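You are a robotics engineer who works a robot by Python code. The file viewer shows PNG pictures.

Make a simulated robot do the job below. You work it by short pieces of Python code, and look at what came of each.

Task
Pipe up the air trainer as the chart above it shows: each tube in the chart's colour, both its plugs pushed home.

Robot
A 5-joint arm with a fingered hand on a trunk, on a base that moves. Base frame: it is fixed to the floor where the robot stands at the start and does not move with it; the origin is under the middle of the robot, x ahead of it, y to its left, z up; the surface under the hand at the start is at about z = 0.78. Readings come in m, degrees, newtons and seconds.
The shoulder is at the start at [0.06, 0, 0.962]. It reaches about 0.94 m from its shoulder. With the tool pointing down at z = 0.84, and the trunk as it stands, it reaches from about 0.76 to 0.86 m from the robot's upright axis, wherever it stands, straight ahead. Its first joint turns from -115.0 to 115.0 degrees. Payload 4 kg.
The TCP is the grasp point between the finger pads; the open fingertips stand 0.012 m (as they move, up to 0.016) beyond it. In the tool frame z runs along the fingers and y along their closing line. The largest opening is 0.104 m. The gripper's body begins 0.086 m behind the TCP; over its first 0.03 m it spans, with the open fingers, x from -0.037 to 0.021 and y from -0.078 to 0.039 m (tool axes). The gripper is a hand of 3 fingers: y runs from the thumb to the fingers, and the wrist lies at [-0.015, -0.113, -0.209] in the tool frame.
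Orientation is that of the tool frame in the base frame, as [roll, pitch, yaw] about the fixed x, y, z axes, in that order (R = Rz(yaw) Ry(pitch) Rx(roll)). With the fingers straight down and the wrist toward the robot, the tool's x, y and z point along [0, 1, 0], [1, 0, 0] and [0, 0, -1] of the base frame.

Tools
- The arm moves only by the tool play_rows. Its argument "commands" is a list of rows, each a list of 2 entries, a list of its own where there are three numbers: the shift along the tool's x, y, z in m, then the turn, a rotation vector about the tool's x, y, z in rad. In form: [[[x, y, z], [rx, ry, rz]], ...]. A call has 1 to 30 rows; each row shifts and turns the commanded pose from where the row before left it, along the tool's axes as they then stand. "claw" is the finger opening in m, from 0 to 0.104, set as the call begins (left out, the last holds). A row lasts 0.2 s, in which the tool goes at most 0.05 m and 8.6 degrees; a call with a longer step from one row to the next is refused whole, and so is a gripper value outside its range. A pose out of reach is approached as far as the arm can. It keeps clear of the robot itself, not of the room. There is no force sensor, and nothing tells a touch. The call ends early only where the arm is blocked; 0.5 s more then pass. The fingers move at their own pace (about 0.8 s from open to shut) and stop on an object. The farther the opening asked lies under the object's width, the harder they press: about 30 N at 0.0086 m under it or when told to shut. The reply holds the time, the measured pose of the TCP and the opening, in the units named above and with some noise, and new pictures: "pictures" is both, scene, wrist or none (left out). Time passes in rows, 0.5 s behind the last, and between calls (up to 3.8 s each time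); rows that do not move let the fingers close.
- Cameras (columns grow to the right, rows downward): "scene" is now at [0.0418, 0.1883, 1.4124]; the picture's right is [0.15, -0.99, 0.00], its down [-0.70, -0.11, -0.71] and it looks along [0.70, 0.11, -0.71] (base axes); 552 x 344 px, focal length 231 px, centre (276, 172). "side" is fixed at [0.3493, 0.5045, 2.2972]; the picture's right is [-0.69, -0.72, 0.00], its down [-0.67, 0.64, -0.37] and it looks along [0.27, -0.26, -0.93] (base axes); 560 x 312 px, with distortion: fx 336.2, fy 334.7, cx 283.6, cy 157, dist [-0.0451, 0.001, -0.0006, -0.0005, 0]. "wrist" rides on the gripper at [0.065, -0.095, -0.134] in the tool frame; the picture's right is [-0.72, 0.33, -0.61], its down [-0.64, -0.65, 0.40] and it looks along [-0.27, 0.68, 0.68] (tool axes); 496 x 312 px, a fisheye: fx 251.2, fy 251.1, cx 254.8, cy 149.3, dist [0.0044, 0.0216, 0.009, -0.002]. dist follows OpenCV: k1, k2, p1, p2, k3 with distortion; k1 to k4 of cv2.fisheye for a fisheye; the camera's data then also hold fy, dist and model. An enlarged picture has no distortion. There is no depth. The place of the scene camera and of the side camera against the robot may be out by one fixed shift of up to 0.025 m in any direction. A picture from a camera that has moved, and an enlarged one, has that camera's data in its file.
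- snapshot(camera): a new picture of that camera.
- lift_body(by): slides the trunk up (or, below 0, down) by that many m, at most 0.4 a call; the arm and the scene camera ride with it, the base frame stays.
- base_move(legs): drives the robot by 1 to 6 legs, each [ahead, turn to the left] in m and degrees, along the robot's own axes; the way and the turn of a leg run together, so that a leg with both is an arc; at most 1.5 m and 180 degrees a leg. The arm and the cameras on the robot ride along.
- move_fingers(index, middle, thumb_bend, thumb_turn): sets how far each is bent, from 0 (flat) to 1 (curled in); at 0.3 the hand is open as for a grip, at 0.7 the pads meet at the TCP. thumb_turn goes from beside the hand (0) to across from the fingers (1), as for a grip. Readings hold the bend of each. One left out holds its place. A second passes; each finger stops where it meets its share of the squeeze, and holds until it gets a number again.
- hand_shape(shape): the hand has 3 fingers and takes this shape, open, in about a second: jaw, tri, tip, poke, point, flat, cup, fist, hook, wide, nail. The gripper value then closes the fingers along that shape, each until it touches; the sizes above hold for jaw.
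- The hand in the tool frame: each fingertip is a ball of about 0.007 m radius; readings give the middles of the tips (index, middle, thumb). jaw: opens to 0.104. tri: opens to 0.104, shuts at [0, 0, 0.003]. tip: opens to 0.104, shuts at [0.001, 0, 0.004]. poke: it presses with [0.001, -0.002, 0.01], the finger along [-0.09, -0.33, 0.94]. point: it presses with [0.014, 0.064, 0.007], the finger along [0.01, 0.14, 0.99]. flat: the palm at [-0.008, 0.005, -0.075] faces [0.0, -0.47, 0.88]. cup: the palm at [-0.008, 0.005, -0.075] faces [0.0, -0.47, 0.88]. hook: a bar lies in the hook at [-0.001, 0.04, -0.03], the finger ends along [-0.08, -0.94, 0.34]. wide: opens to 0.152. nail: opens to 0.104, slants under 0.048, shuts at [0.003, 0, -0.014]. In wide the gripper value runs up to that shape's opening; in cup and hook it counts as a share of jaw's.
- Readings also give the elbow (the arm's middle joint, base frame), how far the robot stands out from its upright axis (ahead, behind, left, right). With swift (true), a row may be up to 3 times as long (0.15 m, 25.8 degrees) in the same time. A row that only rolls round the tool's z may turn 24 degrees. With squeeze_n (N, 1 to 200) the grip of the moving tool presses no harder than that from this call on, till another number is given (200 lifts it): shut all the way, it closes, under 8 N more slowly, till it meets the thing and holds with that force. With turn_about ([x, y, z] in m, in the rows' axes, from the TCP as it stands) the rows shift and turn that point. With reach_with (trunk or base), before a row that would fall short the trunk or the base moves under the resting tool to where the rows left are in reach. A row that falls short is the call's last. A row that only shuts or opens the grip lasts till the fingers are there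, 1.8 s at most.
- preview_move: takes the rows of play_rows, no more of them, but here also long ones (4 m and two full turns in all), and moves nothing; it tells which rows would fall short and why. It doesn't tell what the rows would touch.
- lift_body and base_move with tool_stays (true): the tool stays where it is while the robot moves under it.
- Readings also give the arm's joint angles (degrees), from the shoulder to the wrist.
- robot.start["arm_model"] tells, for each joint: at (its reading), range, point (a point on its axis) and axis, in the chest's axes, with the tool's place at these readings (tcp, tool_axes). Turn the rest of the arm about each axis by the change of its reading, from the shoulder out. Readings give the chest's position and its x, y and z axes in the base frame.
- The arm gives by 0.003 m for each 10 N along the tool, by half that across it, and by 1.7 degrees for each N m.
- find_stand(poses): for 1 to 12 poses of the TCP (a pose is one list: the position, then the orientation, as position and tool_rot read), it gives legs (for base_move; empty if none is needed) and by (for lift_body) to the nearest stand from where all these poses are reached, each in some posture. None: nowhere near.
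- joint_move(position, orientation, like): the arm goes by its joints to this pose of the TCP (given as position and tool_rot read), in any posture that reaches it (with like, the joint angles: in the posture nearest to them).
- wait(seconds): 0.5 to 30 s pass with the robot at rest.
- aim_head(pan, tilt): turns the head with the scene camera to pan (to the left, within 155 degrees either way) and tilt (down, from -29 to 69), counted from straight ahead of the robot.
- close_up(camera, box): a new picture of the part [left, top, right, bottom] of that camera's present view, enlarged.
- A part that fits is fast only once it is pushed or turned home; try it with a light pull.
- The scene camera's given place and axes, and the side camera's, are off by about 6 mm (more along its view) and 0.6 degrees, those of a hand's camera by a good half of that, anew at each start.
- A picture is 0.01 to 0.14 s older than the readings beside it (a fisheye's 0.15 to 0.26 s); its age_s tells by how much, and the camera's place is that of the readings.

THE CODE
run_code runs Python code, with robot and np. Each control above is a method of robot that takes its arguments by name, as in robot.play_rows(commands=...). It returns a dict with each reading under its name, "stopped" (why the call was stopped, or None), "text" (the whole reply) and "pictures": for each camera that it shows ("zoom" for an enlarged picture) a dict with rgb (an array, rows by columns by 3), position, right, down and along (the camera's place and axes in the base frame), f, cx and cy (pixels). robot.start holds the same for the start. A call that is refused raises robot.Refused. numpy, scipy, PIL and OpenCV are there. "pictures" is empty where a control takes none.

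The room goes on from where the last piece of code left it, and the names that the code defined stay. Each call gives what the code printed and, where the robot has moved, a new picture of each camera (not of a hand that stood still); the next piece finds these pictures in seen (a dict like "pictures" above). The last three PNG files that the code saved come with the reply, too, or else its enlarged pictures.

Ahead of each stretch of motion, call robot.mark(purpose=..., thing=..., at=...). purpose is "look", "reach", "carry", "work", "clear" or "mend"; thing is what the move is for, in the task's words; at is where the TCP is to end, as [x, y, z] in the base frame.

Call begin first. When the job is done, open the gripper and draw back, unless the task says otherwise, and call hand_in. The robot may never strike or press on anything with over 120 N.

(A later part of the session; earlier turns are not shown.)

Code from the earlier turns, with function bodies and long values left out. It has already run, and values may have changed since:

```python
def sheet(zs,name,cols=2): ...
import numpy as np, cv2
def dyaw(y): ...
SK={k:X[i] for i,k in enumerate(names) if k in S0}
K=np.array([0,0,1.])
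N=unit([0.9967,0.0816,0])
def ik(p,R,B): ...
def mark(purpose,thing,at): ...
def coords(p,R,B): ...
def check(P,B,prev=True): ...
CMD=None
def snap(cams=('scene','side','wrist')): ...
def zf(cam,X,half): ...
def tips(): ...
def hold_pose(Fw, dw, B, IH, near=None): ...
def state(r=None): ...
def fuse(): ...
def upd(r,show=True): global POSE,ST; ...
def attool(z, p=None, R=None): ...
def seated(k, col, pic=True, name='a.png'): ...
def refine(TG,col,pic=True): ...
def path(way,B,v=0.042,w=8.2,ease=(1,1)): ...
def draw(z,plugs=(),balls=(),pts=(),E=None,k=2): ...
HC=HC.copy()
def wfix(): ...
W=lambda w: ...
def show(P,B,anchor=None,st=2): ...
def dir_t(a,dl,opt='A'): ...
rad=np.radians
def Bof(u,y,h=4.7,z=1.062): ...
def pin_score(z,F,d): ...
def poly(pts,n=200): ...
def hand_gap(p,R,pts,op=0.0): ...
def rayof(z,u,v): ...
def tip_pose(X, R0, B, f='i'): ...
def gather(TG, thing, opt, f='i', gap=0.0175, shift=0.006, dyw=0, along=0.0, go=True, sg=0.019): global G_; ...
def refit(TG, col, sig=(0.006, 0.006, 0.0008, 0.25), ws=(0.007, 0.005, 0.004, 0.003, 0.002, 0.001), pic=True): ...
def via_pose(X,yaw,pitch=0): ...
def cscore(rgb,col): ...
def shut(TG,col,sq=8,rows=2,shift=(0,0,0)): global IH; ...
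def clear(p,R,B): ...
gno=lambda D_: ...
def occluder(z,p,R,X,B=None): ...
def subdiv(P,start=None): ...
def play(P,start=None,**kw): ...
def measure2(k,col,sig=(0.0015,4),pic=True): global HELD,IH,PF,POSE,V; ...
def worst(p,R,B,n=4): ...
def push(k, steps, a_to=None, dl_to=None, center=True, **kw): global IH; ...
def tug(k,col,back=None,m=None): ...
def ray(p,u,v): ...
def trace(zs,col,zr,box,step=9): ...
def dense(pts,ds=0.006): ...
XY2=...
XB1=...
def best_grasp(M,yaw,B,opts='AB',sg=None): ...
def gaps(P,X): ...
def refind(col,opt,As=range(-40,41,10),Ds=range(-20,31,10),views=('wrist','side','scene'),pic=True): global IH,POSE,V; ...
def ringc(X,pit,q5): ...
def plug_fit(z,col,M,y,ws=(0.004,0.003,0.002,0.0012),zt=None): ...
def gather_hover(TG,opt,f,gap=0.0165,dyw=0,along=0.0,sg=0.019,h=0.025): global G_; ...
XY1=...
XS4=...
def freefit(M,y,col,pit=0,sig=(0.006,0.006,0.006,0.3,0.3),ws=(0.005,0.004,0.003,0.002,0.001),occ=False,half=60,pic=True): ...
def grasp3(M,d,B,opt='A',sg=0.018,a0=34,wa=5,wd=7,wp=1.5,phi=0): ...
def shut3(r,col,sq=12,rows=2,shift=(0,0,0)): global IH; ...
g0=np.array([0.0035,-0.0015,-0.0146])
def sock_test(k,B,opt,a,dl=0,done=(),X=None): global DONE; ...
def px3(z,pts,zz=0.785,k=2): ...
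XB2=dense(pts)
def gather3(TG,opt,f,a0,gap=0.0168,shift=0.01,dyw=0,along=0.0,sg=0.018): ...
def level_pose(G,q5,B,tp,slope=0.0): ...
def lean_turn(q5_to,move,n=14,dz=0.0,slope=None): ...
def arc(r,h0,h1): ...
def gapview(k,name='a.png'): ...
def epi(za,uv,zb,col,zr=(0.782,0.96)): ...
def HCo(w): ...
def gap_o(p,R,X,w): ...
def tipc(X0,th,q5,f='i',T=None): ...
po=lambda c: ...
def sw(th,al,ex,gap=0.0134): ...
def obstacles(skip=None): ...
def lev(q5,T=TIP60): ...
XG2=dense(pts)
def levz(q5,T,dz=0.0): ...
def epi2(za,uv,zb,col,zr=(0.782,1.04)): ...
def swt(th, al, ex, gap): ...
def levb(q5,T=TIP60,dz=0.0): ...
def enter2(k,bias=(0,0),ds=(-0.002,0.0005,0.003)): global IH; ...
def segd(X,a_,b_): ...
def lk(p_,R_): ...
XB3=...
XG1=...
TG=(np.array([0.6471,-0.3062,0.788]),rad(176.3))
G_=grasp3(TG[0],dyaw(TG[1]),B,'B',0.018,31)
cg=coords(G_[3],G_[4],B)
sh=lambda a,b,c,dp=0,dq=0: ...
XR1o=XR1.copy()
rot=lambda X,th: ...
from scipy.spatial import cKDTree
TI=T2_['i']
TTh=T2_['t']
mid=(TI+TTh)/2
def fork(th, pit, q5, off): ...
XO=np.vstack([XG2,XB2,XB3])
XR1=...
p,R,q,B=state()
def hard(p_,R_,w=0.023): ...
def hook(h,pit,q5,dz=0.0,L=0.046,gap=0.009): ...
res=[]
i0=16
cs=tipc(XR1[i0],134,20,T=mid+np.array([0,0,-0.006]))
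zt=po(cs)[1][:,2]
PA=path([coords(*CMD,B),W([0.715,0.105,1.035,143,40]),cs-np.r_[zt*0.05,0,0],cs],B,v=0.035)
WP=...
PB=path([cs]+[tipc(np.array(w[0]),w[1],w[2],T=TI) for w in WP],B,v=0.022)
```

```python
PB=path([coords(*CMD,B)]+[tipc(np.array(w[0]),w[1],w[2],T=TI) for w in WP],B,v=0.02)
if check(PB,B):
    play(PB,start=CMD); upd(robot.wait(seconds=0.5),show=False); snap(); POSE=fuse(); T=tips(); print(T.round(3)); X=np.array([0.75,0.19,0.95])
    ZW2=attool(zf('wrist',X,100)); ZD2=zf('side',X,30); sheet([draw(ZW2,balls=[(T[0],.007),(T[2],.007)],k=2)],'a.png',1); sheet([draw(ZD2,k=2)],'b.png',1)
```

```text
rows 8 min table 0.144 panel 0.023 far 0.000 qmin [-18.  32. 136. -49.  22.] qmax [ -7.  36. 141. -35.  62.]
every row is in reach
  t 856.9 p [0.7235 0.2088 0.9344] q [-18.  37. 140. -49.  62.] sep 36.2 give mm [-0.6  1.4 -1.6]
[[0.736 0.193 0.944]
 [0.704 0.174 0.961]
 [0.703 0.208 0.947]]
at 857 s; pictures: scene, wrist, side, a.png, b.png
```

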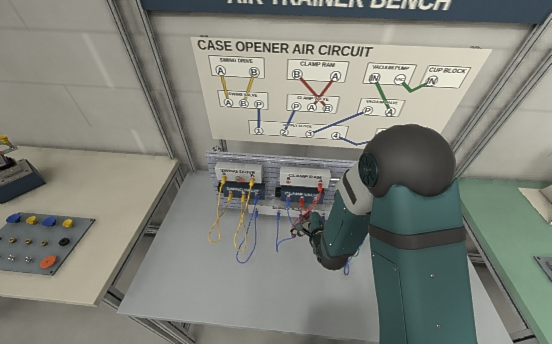

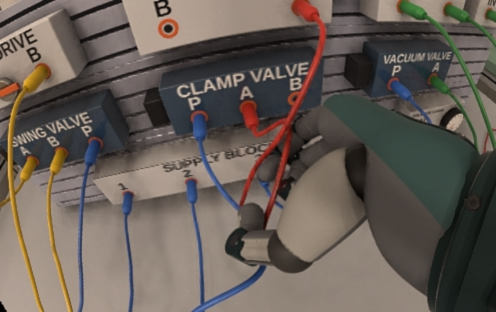

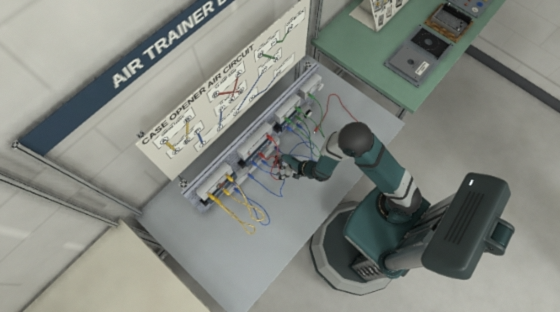

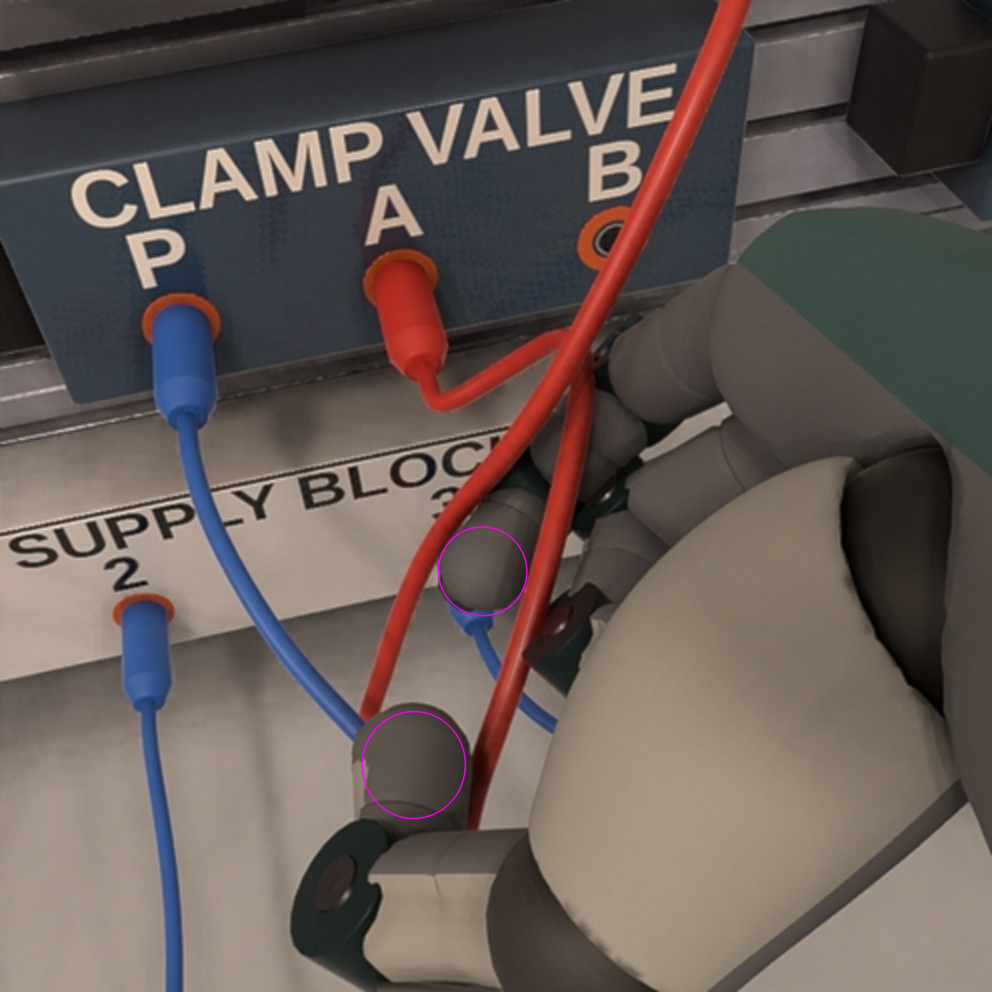

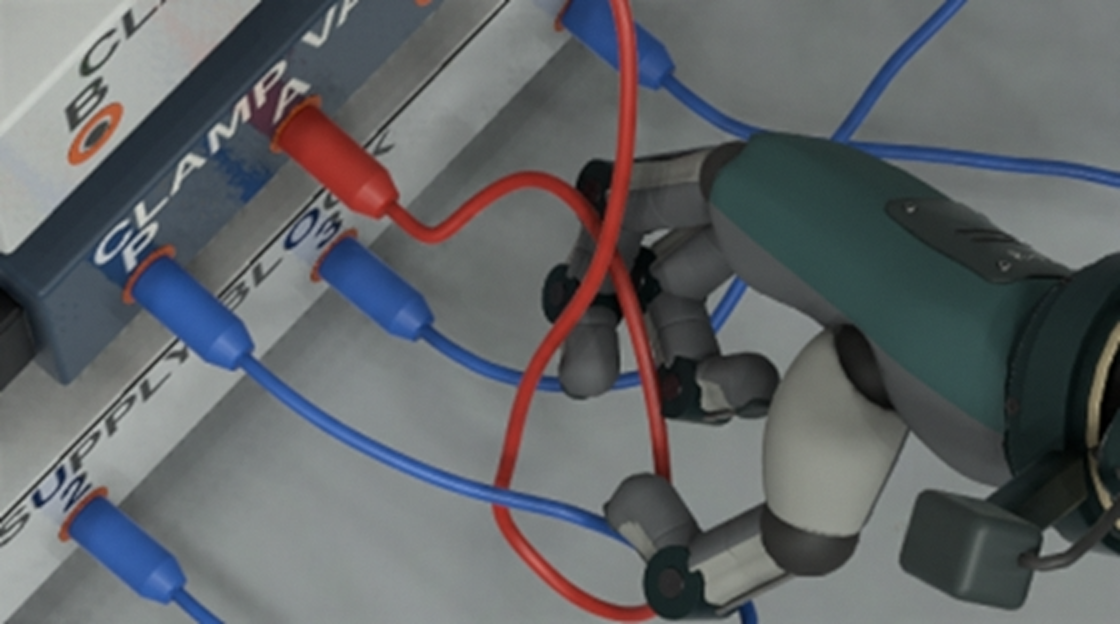

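```python
ZS2=zf('scene',X,40)
for uv in [(432,237),(465,210),(500,185),(535,178),(575,195),(600,230),(628,300),(650,380),(662,460),(620,180),(590,280),(530,380),(500,480),(540,570),(620,612)]:
    print(uv,'wrist',epi2(ZD2,uv,ZW2,'R',zr=(0.87,1.04))[:5],'scene',epi2(ZD2,uv,ZS2,'R',zr=(0.87,1.04))[:4])
p,R,q,B=state(); print((p+HC[:12]@R.T).round(3)); sheet([draw(ZS2,k=2)],'a.png',1)
```

```text
(432, 237) wrist [[0.8, 0.185, 0.898], [0.789, 0.194, 0.933], [0.785, 0.196, 0.945], [0.785, 0.197, 0.947], [0.784, 0.198, 0.95]] scene [[0.806, 0.181, 0.88], [0.788, 0.195, 0.938], [0.78, 0.201, 0.962]]
(465, 210) wrist [[0.809, 0.169, 0.87], [0.795, 0.179, 0.913], [0.787, 0.185, 0.939]] scene [[0.804, 0.172, 0.884], [0.799, 0.176, 0.9], [0.786, 0.185, 0.94], [0.775, 0.194, 0.977]]
(500, 185) wrist [[0.797, 0.166, 0.904], [0.797, 0.166, 0.905], [0.796, 0.167, 0.905], [0.796, 0.167, 0.905], [0.788, 0.173, 0.931]] scene [[0.791, 0.171, 0.923], [0.783, 0.177, 0.949], [0.76, 0.196, 1.022], [0.759, 0.196, 1.025]]
(535, 178) wrist [[0.783, 0.167, 0.935], [0.779, 0.17, 0.946], [0.776, 0.172, 0.955]] scene [[0.78, 0.169, 0.944], [0.778, 0.171, 0.951]]
(575, 195) wrist [[0.766, 0.169, 0.959], [0.764, 0.171, 0.965], [0.762, 0.172, 0.97]] scene [[0.764, 0.171, 0.965], [0.763, 0.172, 0.969], [0.76, 0.174, 0.978]]
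(600, 230) wrist [[0.754, 0.173, 0.966], [0.751, 0.175, 0.973], [0.75, 0.176, 0.978]] scene [[0.754, 0.173, 0.966], [0.751, 0.175, 0.974], [0.743, 0.181, 1.0]]
(628, 300) wrist [[0.738, 0.179, 0.963], [0.732, 0.184, 0.982], [0.732, 0.184, 0.982], [0.729, 0.187, 0.993]] scene [[0.738, 0.179, 0.963], [0.731, 0.185, 0.986], [0.719, 0.196, 1.03], [0.717, 0.197, 1.034]]
(650, 380) wrist [[0.724, 0.186, 0.95], [0.722, 0.188, 0.958], [0.714, 0.195, 0.988], [0.708, 0.2, 1.008], [0.706, 0.202, 1.016]] scene [[0.724, 0.186, 0.951], [0.722, 0.187, 0.956], [0.711, 0.198, 0.999]]
(662, 460) wrist [[0.711, 0.195, 0.94], [0.709, 0.196, 0.945], [0.699, 0.205, 0.986], [0.685, 0.218, 1.038]] scene [[0.696, 0.208, 0.997]]
(620, 180) wrist [[0.752, 0.167, 0.989], [0.751, 0.169, 0.994]] scene [[0.752, 0.168, 0.99]]
(590, 280) wrist [[0.754, 0.177, 0.941], [0.754, 0.177, 0.941], [0.746, 0.183, 0.966], [0.742, 0.186, 0.981]] scene [[0.753, 0.178, 0.945], [0.746, 0.183, 0.967], [0.734, 0.193, 1.009], [0.729, 0.197, 1.024]]
(530, 380) wrist [[0.765, 0.188, 0.871], [0.747, 0.202, 0.936]] scene [[0.746, 0.202, 0.937]]
(500, 480) wrist [[0.744, 0.216, 0.9]] scene [[0.744, 0.216, 0.901]]
(540, 570) wrist [] scene []
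(620, 612) wrist [] scene [[0.703, 0.216, 0.892]]
[[0.738 0.194 0.945]
 [0.703 0.209 0.947]
 [0.748 0.183 0.948]
 [0.757 0.159 0.963]
 [0.728 0.148 1.   ]
 [0.684 0.213 0.951]
 [0.67  0.197 0.971]
 [0.663 0.179 0.99 ]
 [0.715 0.18  0.949]
 [0.74  0.166 0.945]
 [0.73  0.135 0.974]
 [0.702 0.137 0.997]]
at 857 s; pictures: a.png
```

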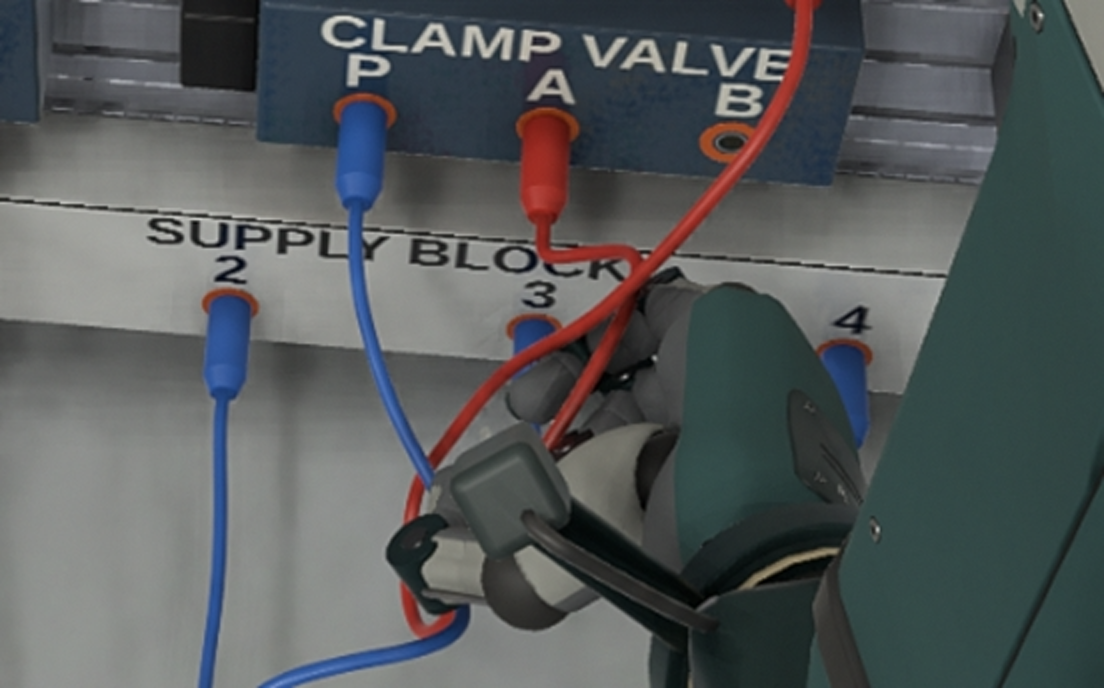

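```python
cN=coords(*CMD,B); PC=path([cN]+[cN+np.r_[v_,0,rad(dq)] for v_,dq in (((-0.011,0.009,0.001),1),((-0.018,0.020,0.002),2),((-0.021,0.031,0.004),3))],B,v=0.012)
if check(PC,B):
    mark('mend','kink in the red tube at clamp valve A',PC[-1][0]); play(PC,start=CMD); upd(robot.wait(seconds=0.5),show=False); snap(); POSE=fuse(); T=tips(); print(T.round(3)); X=np.array([0.745,0.2,0.95])
    ZW2=attool(zf('wrist',X,100)); ZD2=zf('side',X,32); sheet([draw(ZW2,k=2)],'a.png',1); sheet([draw(ZD2,k=2)],'b.png',1)
```

```text
rows 5 min table 0.155 panel 0.026 far 0.000 qmin [-22.  36. 140. -50.  62.] qmax [-18.  36. 141. -49.  65.]
every row is in reach
  t 858.7 p [0.7041 0.2388 0.9375] q [-22.  36. 141. -49.  65.] sep 38.1 give mm [ 0.9  0.3 -2.5]
[[0.72  0.224 0.946]
 [0.687 0.202 0.964]
 [0.684 0.237 0.95 ]]
at 859 s; pictures: scene, wrist, side, a.png, b.png
```

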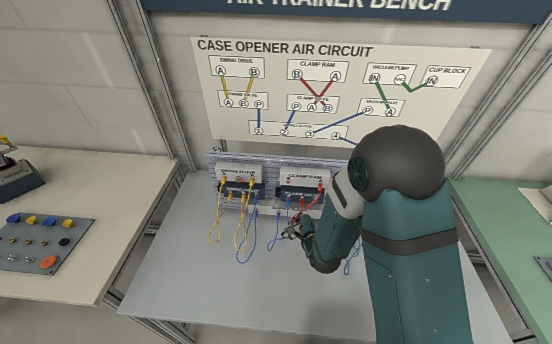

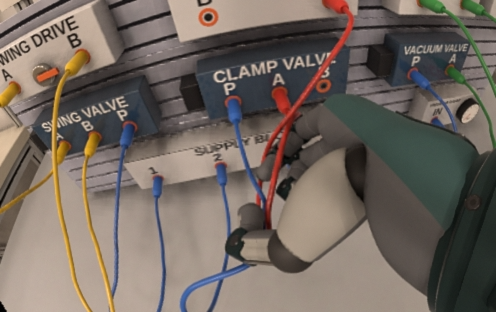

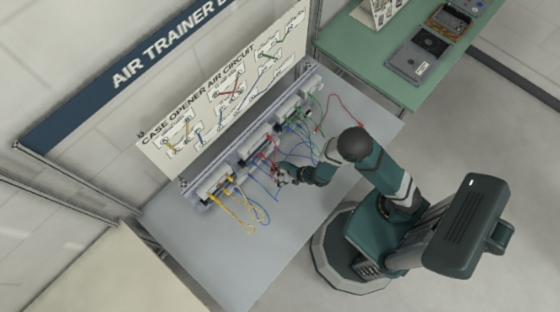

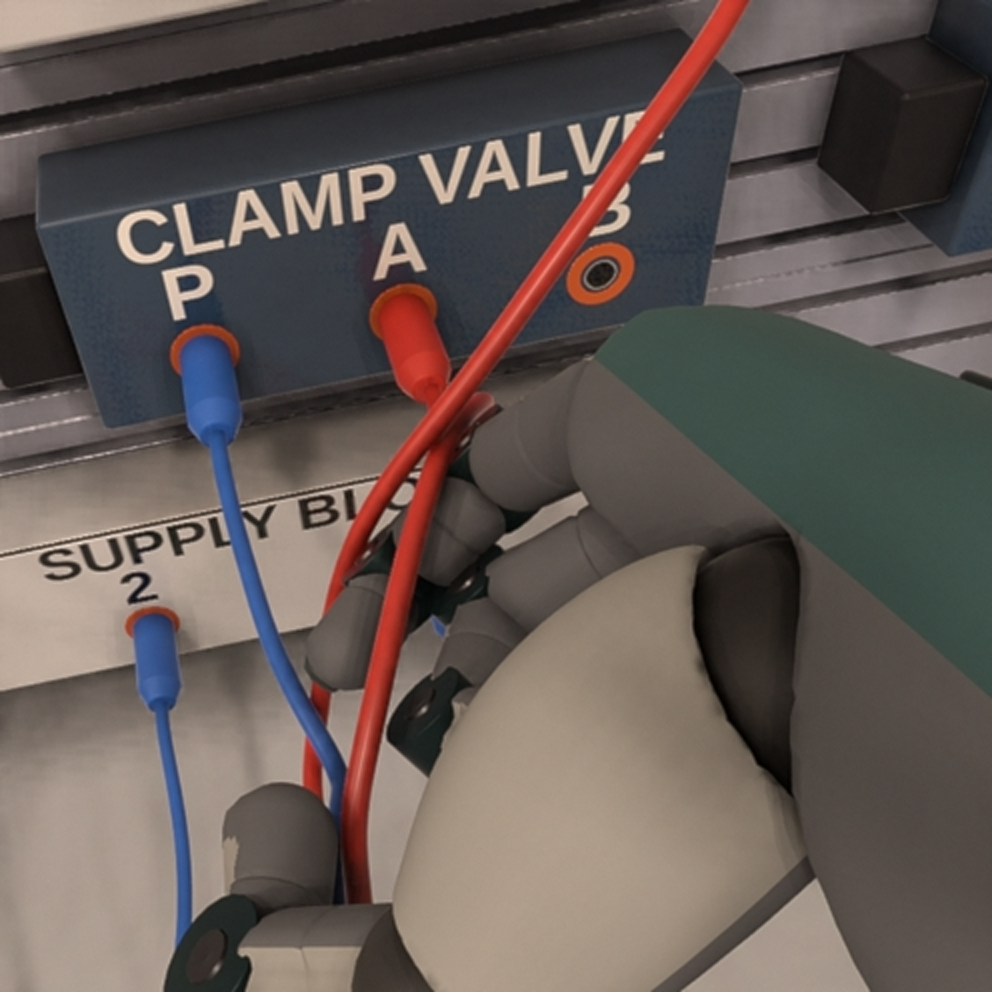

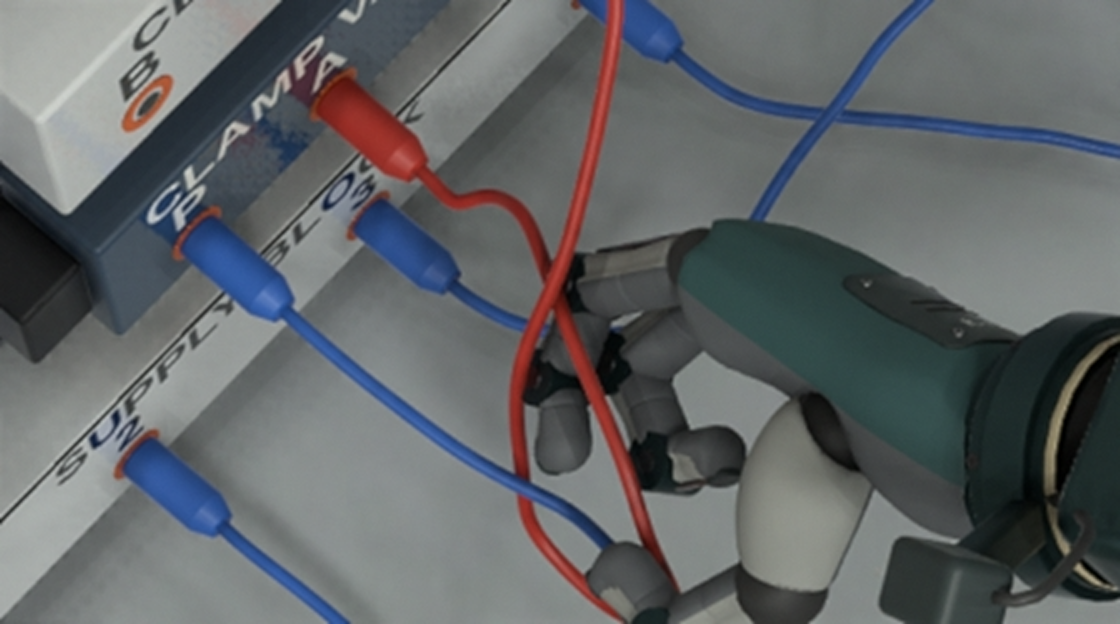

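```python
cN=coords(*CMD,B); dv=lambda v_,dp=0,dq=0:cN+np.r_[v_,rad(dp),rad(dq)]
PC=path([cN,dv((-0.005,0.007,0.001)),dv((-0.008,0.014,0.002),0,1)],B,v=0.009); ce=coords(*PC[-1],B)
PD=path([ce,dv((-0.006,-0.02,0.002),3,0),dv((-0.008,-0.05,0.012),8,-2),dv((-0.014,-0.085,0.05),15,-4),dv((-0.024,-0.115,0.11),24,-6)],B,v=0.028)
print(gaps(PD,np.vstack([XG2,XB2]))); show(PD,B)
if check(PC+PD,B):
    play(PC,start=CMD); mark('clear','kink in the red tube at clamp valve A',PD[-1][0]); play(PD,start=CMD,claw=0.05,squeeze_n=12)
    upd(robot.wait(seconds=0.5),show=False); snap(); POSE=fuse(); X=np.array([0.73,0.17,0.96]); ZW2=attool(zf('wrist',X,90)); ZD2=zf('side',X,34); ZS2=zf('scene',X,50)
    sheet([draw(ZW2,pts=list(XR1o),k=2)],'a.png',1); sheet([draw(ZD2,pts=list(XR1o),k=2)],'b.png',1)
```

```text
[100, 97, 79, 65, 57, 57, 57, 63, 68]
[0.7   0.241 0.942] [-23.  35. 141. -48.  66.] [0.159 0.042] head 74 pitch 3 
[0.699 0.195 0.949] [-17.  29. 143. -38.  63.] [0.167 0.056] head 70 pitch -2 
[0.694 0.159 0.983] [-13.  18. 144. -21.  61.] [0.202 0.054] head 67 pitch -8 
[0.687 0.134 1.025] [-10.   7. 142.  -2.  60.] [0.243 0.069] head 66 pitch -12 
[0.683 0.124 1.05 ] [ -9.   3. 140.   8.  59.] [0.267 0.081] head 67 pitch -15 
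[0.683 0.124 1.05 ] [ -9.   3. 140.   8.  59.] [0.267 0.081] head 67 pitch -15 
rows 13 min table 0.158 panel 0.038 far 0.000 qmin [-24.   3. 140. -49.  59.] qmax [ -9.  36. 144.   8.  66.]
every row is in reach
  t 860.4 p [0.6954 0.2527 0.9399] q [-24.  36. 141. -50.  66.] sep 38.0 give mm [ 0.2  0.1 -2.2]
  t 862.7 p [0.6789 0.126  1.0493] q [ -9.   3. 140.   8.  60.] sep 65.7 give mm [-0.5  2.4 -0.9]
at 863 s; pictures: scene, wrist, side, a.png, b.png
```

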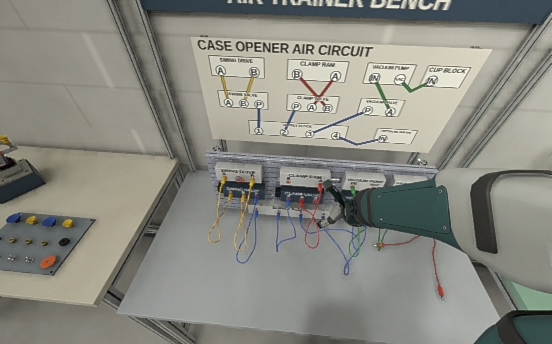

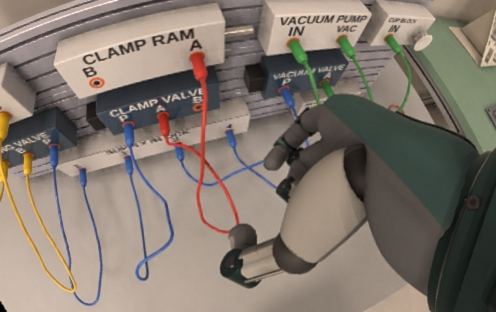

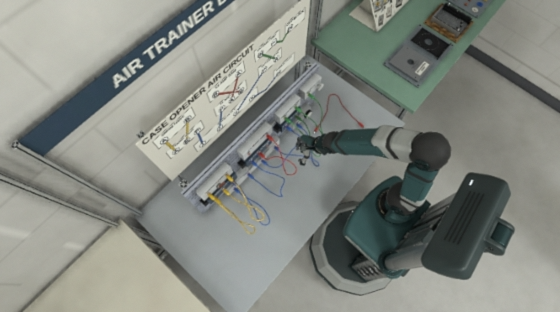

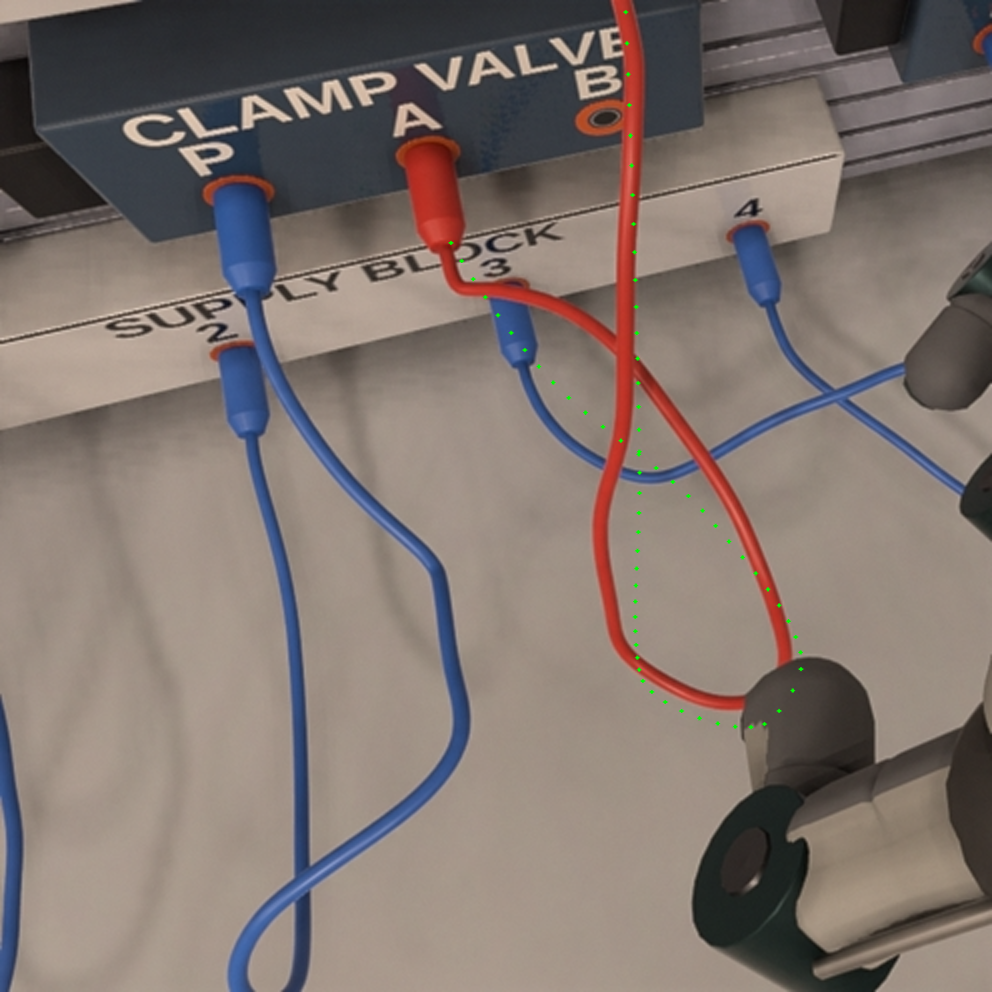

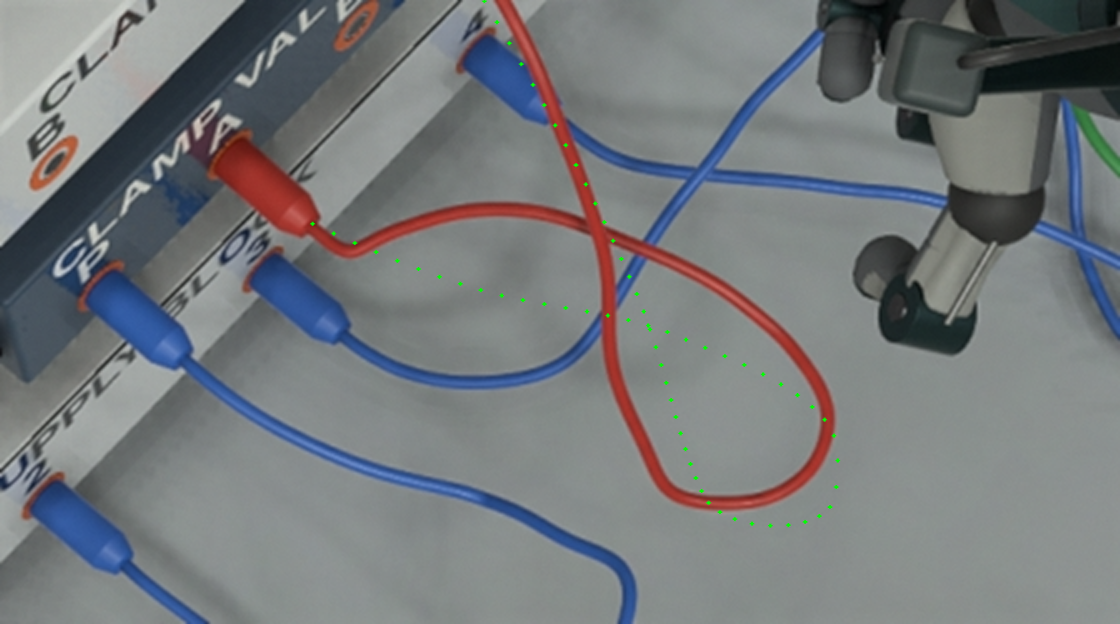

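```python
for uv in [(350,251),(410,226),(470,211),(540,213),(600,231),(680,268),(750,312),(805,370),(828,420),(805,478),(740,503),(670,492),(630,415),(608,320),(595,215),(555,110),(515,20)]:
    print(uv,'wrist',epi2(ZD2,uv,ZW2,'R',zr=(0.85,1.04))[:5],'scene',epi2(ZD2,uv,ZS2,'R',zr=(0.85,1.04))[:5])
```

```text
(350, 251) wrist [[0.814, 0.175, 0.857], [0.811, 0.177, 0.866], [0.808, 0.179, 0.874], [0.806, 0.181, 0.882], [0.803, 0.183, 0.89]] scene [[0.788, 0.194, 0.938], [0.787, 0.195, 0.941], [0.78, 0.2, 0.963], [0.779, 0.201, 0.967], [0.777, 0.202, 0.971]]
(410, 226) wrist [[0.809, 0.156, 0.85], [0.786, 0.175, 0.926], [0.782, 0.178, 0.938], [0.778, 0.181, 0.95], [0.769, 0.188, 0.981]] scene [[0.781, 0.179, 0.943], [0.758, 0.197, 1.014], [0.758, 0.197, 1.015], [0.757, 0.197, 1.017], [0.757, 0.197, 1.017]]
(470, 211) wrist [[0.786, 0.153, 0.898], [0.769, 0.168, 0.957], [0.767, 0.17, 0.962], [0.765, 0.171, 0.968], [0.763, 0.172, 0.973]] scene [[0.792, 0.149, 0.88], [0.771, 0.167, 0.95]]
(540, 213) wrist [[0.757, 0.154, 0.952]] scene [[0.787, 0.127, 0.85], [0.783, 0.131, 0.865], [0.78, 0.134, 0.874], [0.779, 0.135, 0.879], [0.777, 0.136, 0.883]]
(600, 231) wrist [[0.741, 0.148, 0.958], [0.733, 0.155, 0.983]] scene [[0.76, 0.129, 0.889], [0.75, 0.139, 0.924], [0.748, 0.141, 0.932], [0.747, 0.142, 0.936], [0.746, 0.143, 0.94]]
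(680, 268) wrist [[0.721, 0.138, 0.95], [0.7, 0.16, 1.028]] scene [[0.728, 0.131, 0.924], [0.727, 0.132, 0.928], [0.718, 0.141, 0.96], [0.717, 0.142, 0.964], [0.716, 0.143, 0.967]]
(750, 312) wrist [[0.701, 0.131, 0.943]] scene [[0.703, 0.13, 0.937]]
(805, 370) wrist [[0.684, 0.128, 0.926], [0.665, 0.15, 1.005]] scene [[0.685, 0.126, 0.92]]
(828, 420) wrist [] scene [[0.674, 0.128, 0.906]]
(805, 478) wrist [[0.669, 0.14, 0.894]] scene [[0.67, 0.14, 0.891], [0.641, 0.174, 1.022]]
(740, 503) wrist [[0.679, 0.155, 0.884]] scene [[0.678, 0.156, 0.887], [0.677, 0.157, 0.89], [0.664, 0.172, 0.949]]
(670, 492) wrist [[0.692, 0.169, 0.893]] scene [[0.698, 0.162, 0.866], [0.697, 0.163, 0.87], [0.693, 0.168, 0.89]]
(630, 415) wrist [[0.708, 0.169, 0.922]] scene [[0.708, 0.168, 0.919]]
(608, 320) wrist [[0.751, 0.136, 0.85], [0.723, 0.163, 0.953]] scene [[0.723, 0.162, 0.951]]
(595, 215) wrist [[0.74, 0.151, 0.976], [0.737, 0.154, 0.986]] scene [[0.737, 0.153, 0.985]]
(555, 110) wrist [[0.757, 0.148, 1.011]] scene [[0.758, 0.147, 1.008]]
(515, 20) wrist [[0.777, 0.142, 1.026]] scene [[0.777, 0.142, 1.024]]
at 863 s; pictures: none, as the robot has not moved
```

```python
XR1=dense([SK['CVA']-N*0.03,(0.788,0.194,0.938),(0.781,0.179,0.942),(0.771,0.167,0.949),(0.757,0.154,0.952),(0.741,0.147,0.955),(0.721,0.138,0.95),(0.702,0.131,0.94),(0.684,0.127,0.923),(0.674,0.128,0.906),(0.67,0.14,0.892),(0.678,0.156,0.886),(0.692,0.169,0.892),(0.708,0.169,0.92),(0.723,0.162,0.952),(0.737,0.153,0.985),(0.758,0.147,1.009),(0.777,0.142,1.025),SK['CRA']-N*0.03])
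XL=np.vstack([XY2,XB1,XY1,XR1,XB2,XG2,XB3,XG1]); XRl=XR1[XR1[:,0]>0.69][:22]; XRu=XR1[-22:]
p,R,q,B=state()
for Bt,nm in((B,'here'),(Bof(0.23,-0.1,z=1.182),'y-0.1')):
    for a in (32,36,40,44):
        n=dir_t(a,-3,'B'); o=[]
        for b in (0,0.02,0.035):
            pp=hold_pose(SK['CVB']-N*(b+0.016),N,Bt,(g0,n)); o.append((gap_o(*pp,XR1[:32],0.023),gap_o(*pp,XR1[32:],0.023),gap_o(*pp,np.vstack([XG2,XB2]),0.023)[0],round(clear(*pp,Bt)[1]*1000)))
        print(nm,a,o,np.degrees(clear(*pp,Bt)[2]).round(0))
axis=np.array([SK['CVB']-N*t for t in np.linspace(0,0.2,21)]); print((cKDTree(XR1).query(axis)[0]*1000).round(0))
print(XG2[::4].round(3)); print(XB2[::4].round(3)); print(XS4[::4].round(3))
```

```text
here 32 [((30, 5), (6, 7), 43, 7), ((15, 5), (-5, 7), 30, 13), ((6, 5), (-8, 7), 22, 23)] [-12.  35. 122.  -0. 122.]
here 36 [((30, 5), (6, 7), 42, 9), ((16, 5), (-5, 7), 27, 16), ((6, 5), (-7, 7), 20, 27)] [-12.  35. 124.  -5. 126.]
here 40 [((28, 12), (5, 7), 38, 10), ((16, 5), (-5, 7), 25, 20), ((7, 5), (-5, 7), 17, 29)] [-12.  35. 125. -10. 129.]
here 44 [((23, 12), (5, 7), 34, 10), ((17, 5), (-4, 7), 22, 23), ((8, 5), (-4, 7), 14, 29)] [-12.  36. 127. -15. 133.]
y-0.1 32 [((32, 5), (8, 7), 37, 8), ((17, 5), (0, 7), 27, 14), ((8, 1), (-1, 7), 18, 24)] [-21.  37. 118.   0. 136.]
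y-0.1 36 [((32, 8), (9, 7), 37, 10), ((18, 5), (1, 7), 24, 17), ((8, 1), (1, 7), 15, 28)] [-21.  38. 120.  -5. 140.]
y-0.1 40 [((30, 12), (9, 7), 33, 10), ((19, 5), (2, 7), 21, 21), ((9, 1), (3, 7), 12, 31)] [-21.  38. 122. -11. 144.]
y-0.1 44 [((26, 12), (10, 7), 29, 10), ((20, 1), (4, 7), 18, 25), ((9, 1), (5, 7), 10, 32)] [-22.  39. 123. -16. 148.]
[58. 54. 48. 42. 36. 31. 26. 23. 22. 22. 20. 16. 13.  9.  7. 10. 15. 22. 30. 38. 47.]
[[ 0.813  0.031  1.029]
 [ 0.788  0.031  1.023]
 [ 0.765  0.03   1.015]
 [ 0.742  0.029  1.006]
 [ 0.719  0.025  0.997]
 [ 0.697  0.021  0.988]
 [ 0.674  0.019  1.   ]
 [ 0.659  0.015  0.984]
 [ 0.648  0.011  0.961]
 [ 0.647  0.012  0.934]
 [ 0.65   0.016  0.915]
 [ 0.669  0.025  0.929]
 [ 0.69   0.024  0.935]
 [ 0.71   0.008  0.936]
 [ 0.728 -0.008  0.939]
 [ 0.745 -0.025  0.944]
 [ 0.765 -0.036  0.944]
 [ 0.787 -0.044  0.942]
 [ 0.812 -0.049  0.937]]
[[ 0.8    0.19   0.839]
 [ 0.775  0.184  0.848]
 [ 0.759  0.172  0.85 ]
 [ 0.751  0.149  0.847]
 [ 0.752  0.128  0.856]
 [ 0.755  0.107  0.872]
 [ 0.756  0.085  0.881]
 [ 0.758  0.06   0.886]
 [ 0.758  0.037  0.89 ]
 [ 0.753  0.019  0.9  ]
 [ 0.734  0.003  0.913]
 [ 0.714 -0.007  0.915]
 [ 0.699 -0.011  0.898]
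 [ 0.704 -0.011  0.869]
 [ 0.714 -0.007  0.865]
 [ 0.732  0.004  0.882]
 [ 0.748  0.007  0.902]
 [ 0.764  0.009  0.92 ]
 [ 0.783  0.013  0.929]
 [ 0.807  0.019  0.934]]
[[ 0.809  0.1    0.839]
 [ 0.788  0.093  0.831]
 [ 0.767  0.084  0.824]
 [ 0.747  0.072  0.819]
 [ 0.728  0.058  0.814]
 [ 0.709  0.044  0.81 ]
 [ 0.691  0.027  0.805]
 [ 0.673  0.01   0.8  ]
 [ 0.654 -0.     0.795]
 [ 0.627 -0.005  0.788]
 [ 0.632  0.013  0.785]
 [ 0.651  0.011  0.786]
 [ 0.676  0.002  0.789]
 [ 0.697 -0.008  0.794]
 [ 0.717 -0.019  0.802]
 [ 0.737 -0.029  0.811]
 [ 0.757 -0.039  0.819]
 [ 0.779 -0.047  0.826]
 [ 0.801 -0.053  0.833]]
at 863 s; pictures: none, as the robot has not moved
```

```python
way=[coords(*CMD,B),W([0.66,0.04,1.07,166,22]),W([0.62,-0.11,1.035,190,-44]),W([0.615,-0.25,0.92,215,-105]),cg+[0,0,0.03,0,0]]
P=path(way,B); g=gaps(P,XL); print(g); k='CVB'
if min(g)>30 and check(P,B):
    mark('reach','red tube plug for clamp valve B',G_[3]); play(P,start=CMD,claw=0.025,squeeze_n=12)
    upd(robot.wait(seconds=0.5),show=False); TG=refine(TG,'R'); print(TG)
    for kk,col in (('CVP','B'),('CVA','R'),('CRA','R'),('S2','B')): seated(kk,col,pic=False)
```

```text
[68, 67, 67, 63, 59, 57, 58, 64, 64, 61, 60, 60, 62, 58, 58, 64, 76, 92, 110, 132, 148, 156]
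rows 22 min table 0.030 panel 0.081 far 0.000 qmin [  -8.    2.   32.   12. -129.] qmax [ 39.  92. 138. 106.  55.]
every row is in reach
  t 868.4 p [ 0.6392 -0.3059  0.8044] q [  39.   90.   35.  104. -128.] sep 40.6 give mm [-1.2  2.6 -1.4]
  refine mm [ 1.1  0.2 -0.2] deg -0.1 edges 46 res 0.34
(array([ 0.6482, -0.306 ,  0.7878]), np.float64(3.0750580412468724))
  seated CVP [('side', [-0.5, 0.3], 85), ('scene', [-0.6, 0.3], 84)]
  seated CVA [('side', [-0.5, 0.5], 79), ('scene', [-0.5, 0.6], 64)]
  seated CRA [('side', [-0.6, 0.8], 67), ('scene', [-0.6, 0.4], 63)]
  seated S2 [('side', [-0.4, -0.2], 90), ('scene', [-0.7, -0.2], 80)]
at 869 s; pictures: scene, wrist, side, a.png
```

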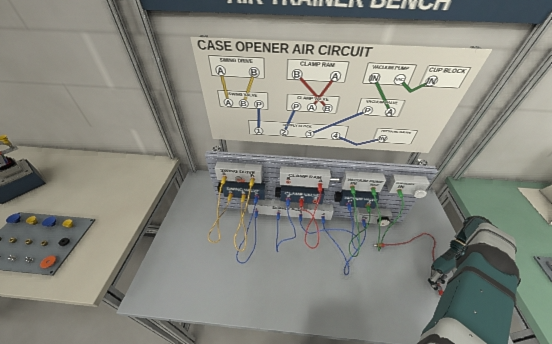

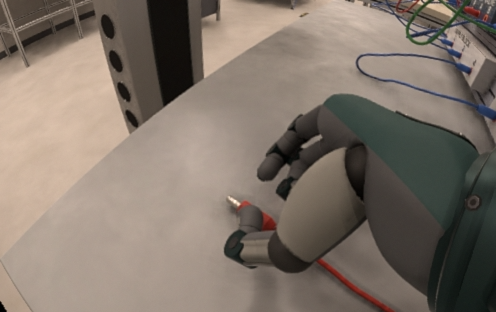

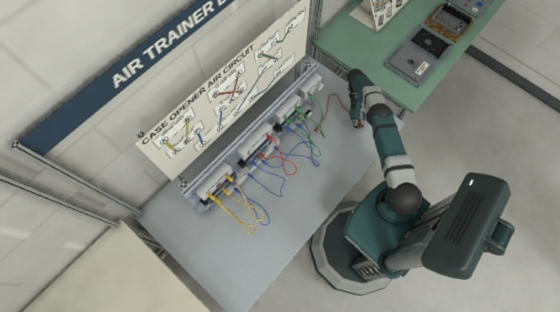

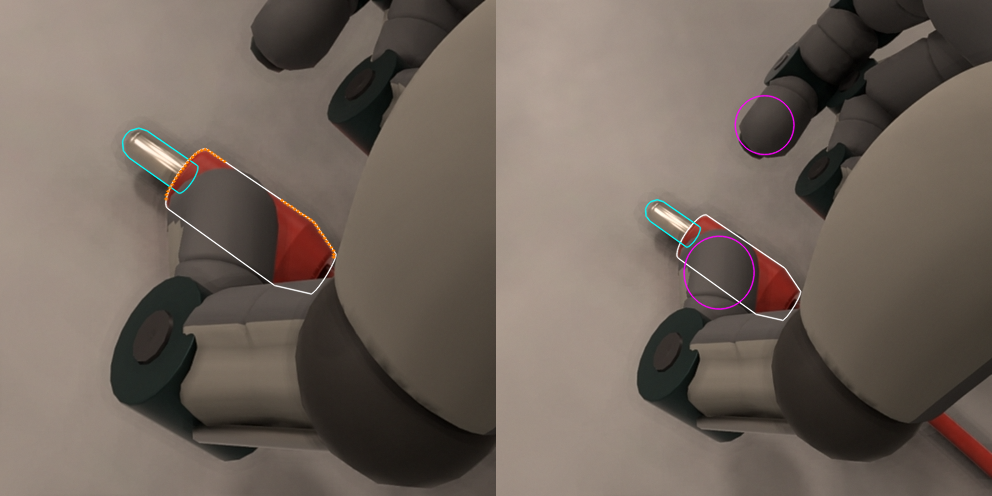

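```python
p,R,q,B=state(); G_=grasp3(TG[0]-K*0.0007,dyaw(TG[1]),B,'B',0.0175,30); cg=coords(G_[3],G_[4],B); print(G_[2].round(1),np.degrees(G_[5]).round(0),((G_[3]-p)*1000).round(1))
P=path([coords(p,R,B),cg+[0,0,0.012,0,0],cg],B,v=0.014)
if check(P,B):
    mark('reach','red tube plug for clamp valve B',G_[3]); play(P); upd(robot.wait(seconds=0.5),show=False); snap(('wrist',))
    r=freefit(TG[0],TG[1],'R',0,sig=(0.004,0.004,0.0008,0.3,0.05),occ=True)
```

```text
[36.1  0.4 18.2] [  39.  101.   19.  110. -129.] [  5.7  -2.2 -30.6]
rows 4 min table -0.000 panel 0.111 far 0.000 qmin [  39.   92.   19.  105. -129.] qmax [  39.  101.   33.  110. -129.]
every row is in reach
  t 870.2 p [ 0.6449 -0.3089  0.7754] q [  39.  102.   16.  111. -129.] sep 40.6 give mm [-0.2 -1.1  1.4]
  free [ 0.6487 -0.3066  0.7883] yaw 176.8 pitch 0.5 edges 93 res 0.59 tips [[4.0, -17.8, -0.3], [-9.9, 20.2, 0.6]]
at 871 s; pictures: scene, wrist, side, a.png
```

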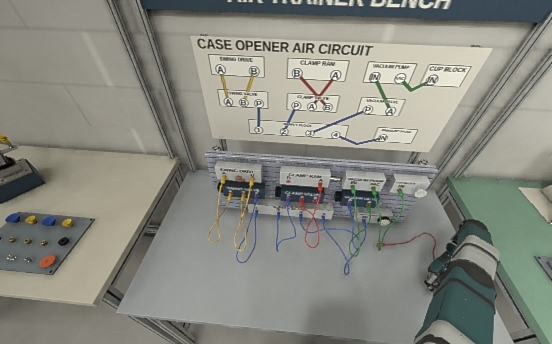

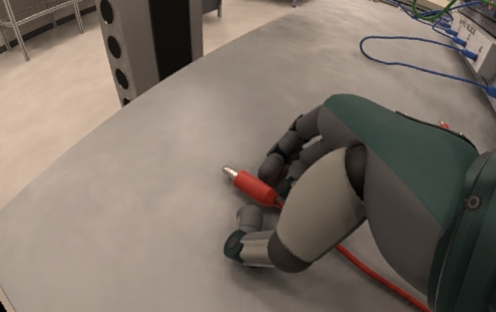

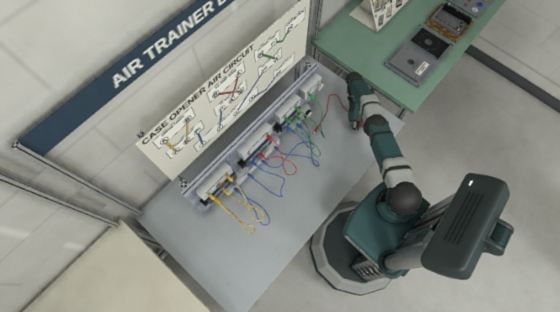

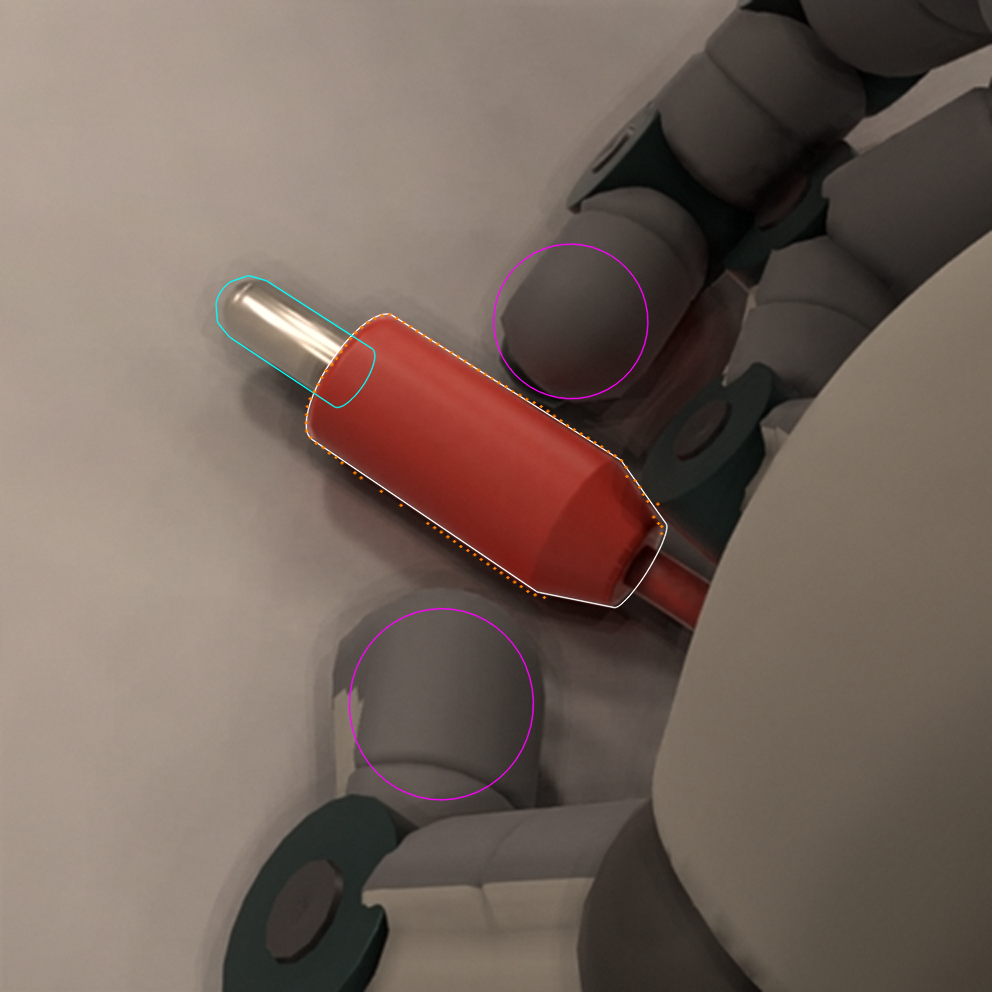

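```python
shut3(r,'R',sq=12,shift=(1.4,-0.8,0.2),rows=3)
```

```text
t 872.6 p [ 0.6437 -0.3079  0.7749] q [  39.  100.   20.  108. -129.] sep 22.7 give mm [-0.1 -1.   0.7]
  sep 22.7 [[0.003, 0.0096, -0.0134], [0.0031, -0.0129, -0.0167]]
  fit: moved mm [0.7 0.1 2. ] turned 4.0 pose [-0. -0.  0.] edges [('wrist', 60, 2, 0.36), ('side', 64, 8, 0.5), ('scene', 5, 5, 1.22)] tip sd [0.3 0.6 1.1]
  a 35.8 delta 3.2 sg 17.9 off [-1.1 -0.1  1.5]
at 873 s; pictures: scene, wrist, side, a.png
```

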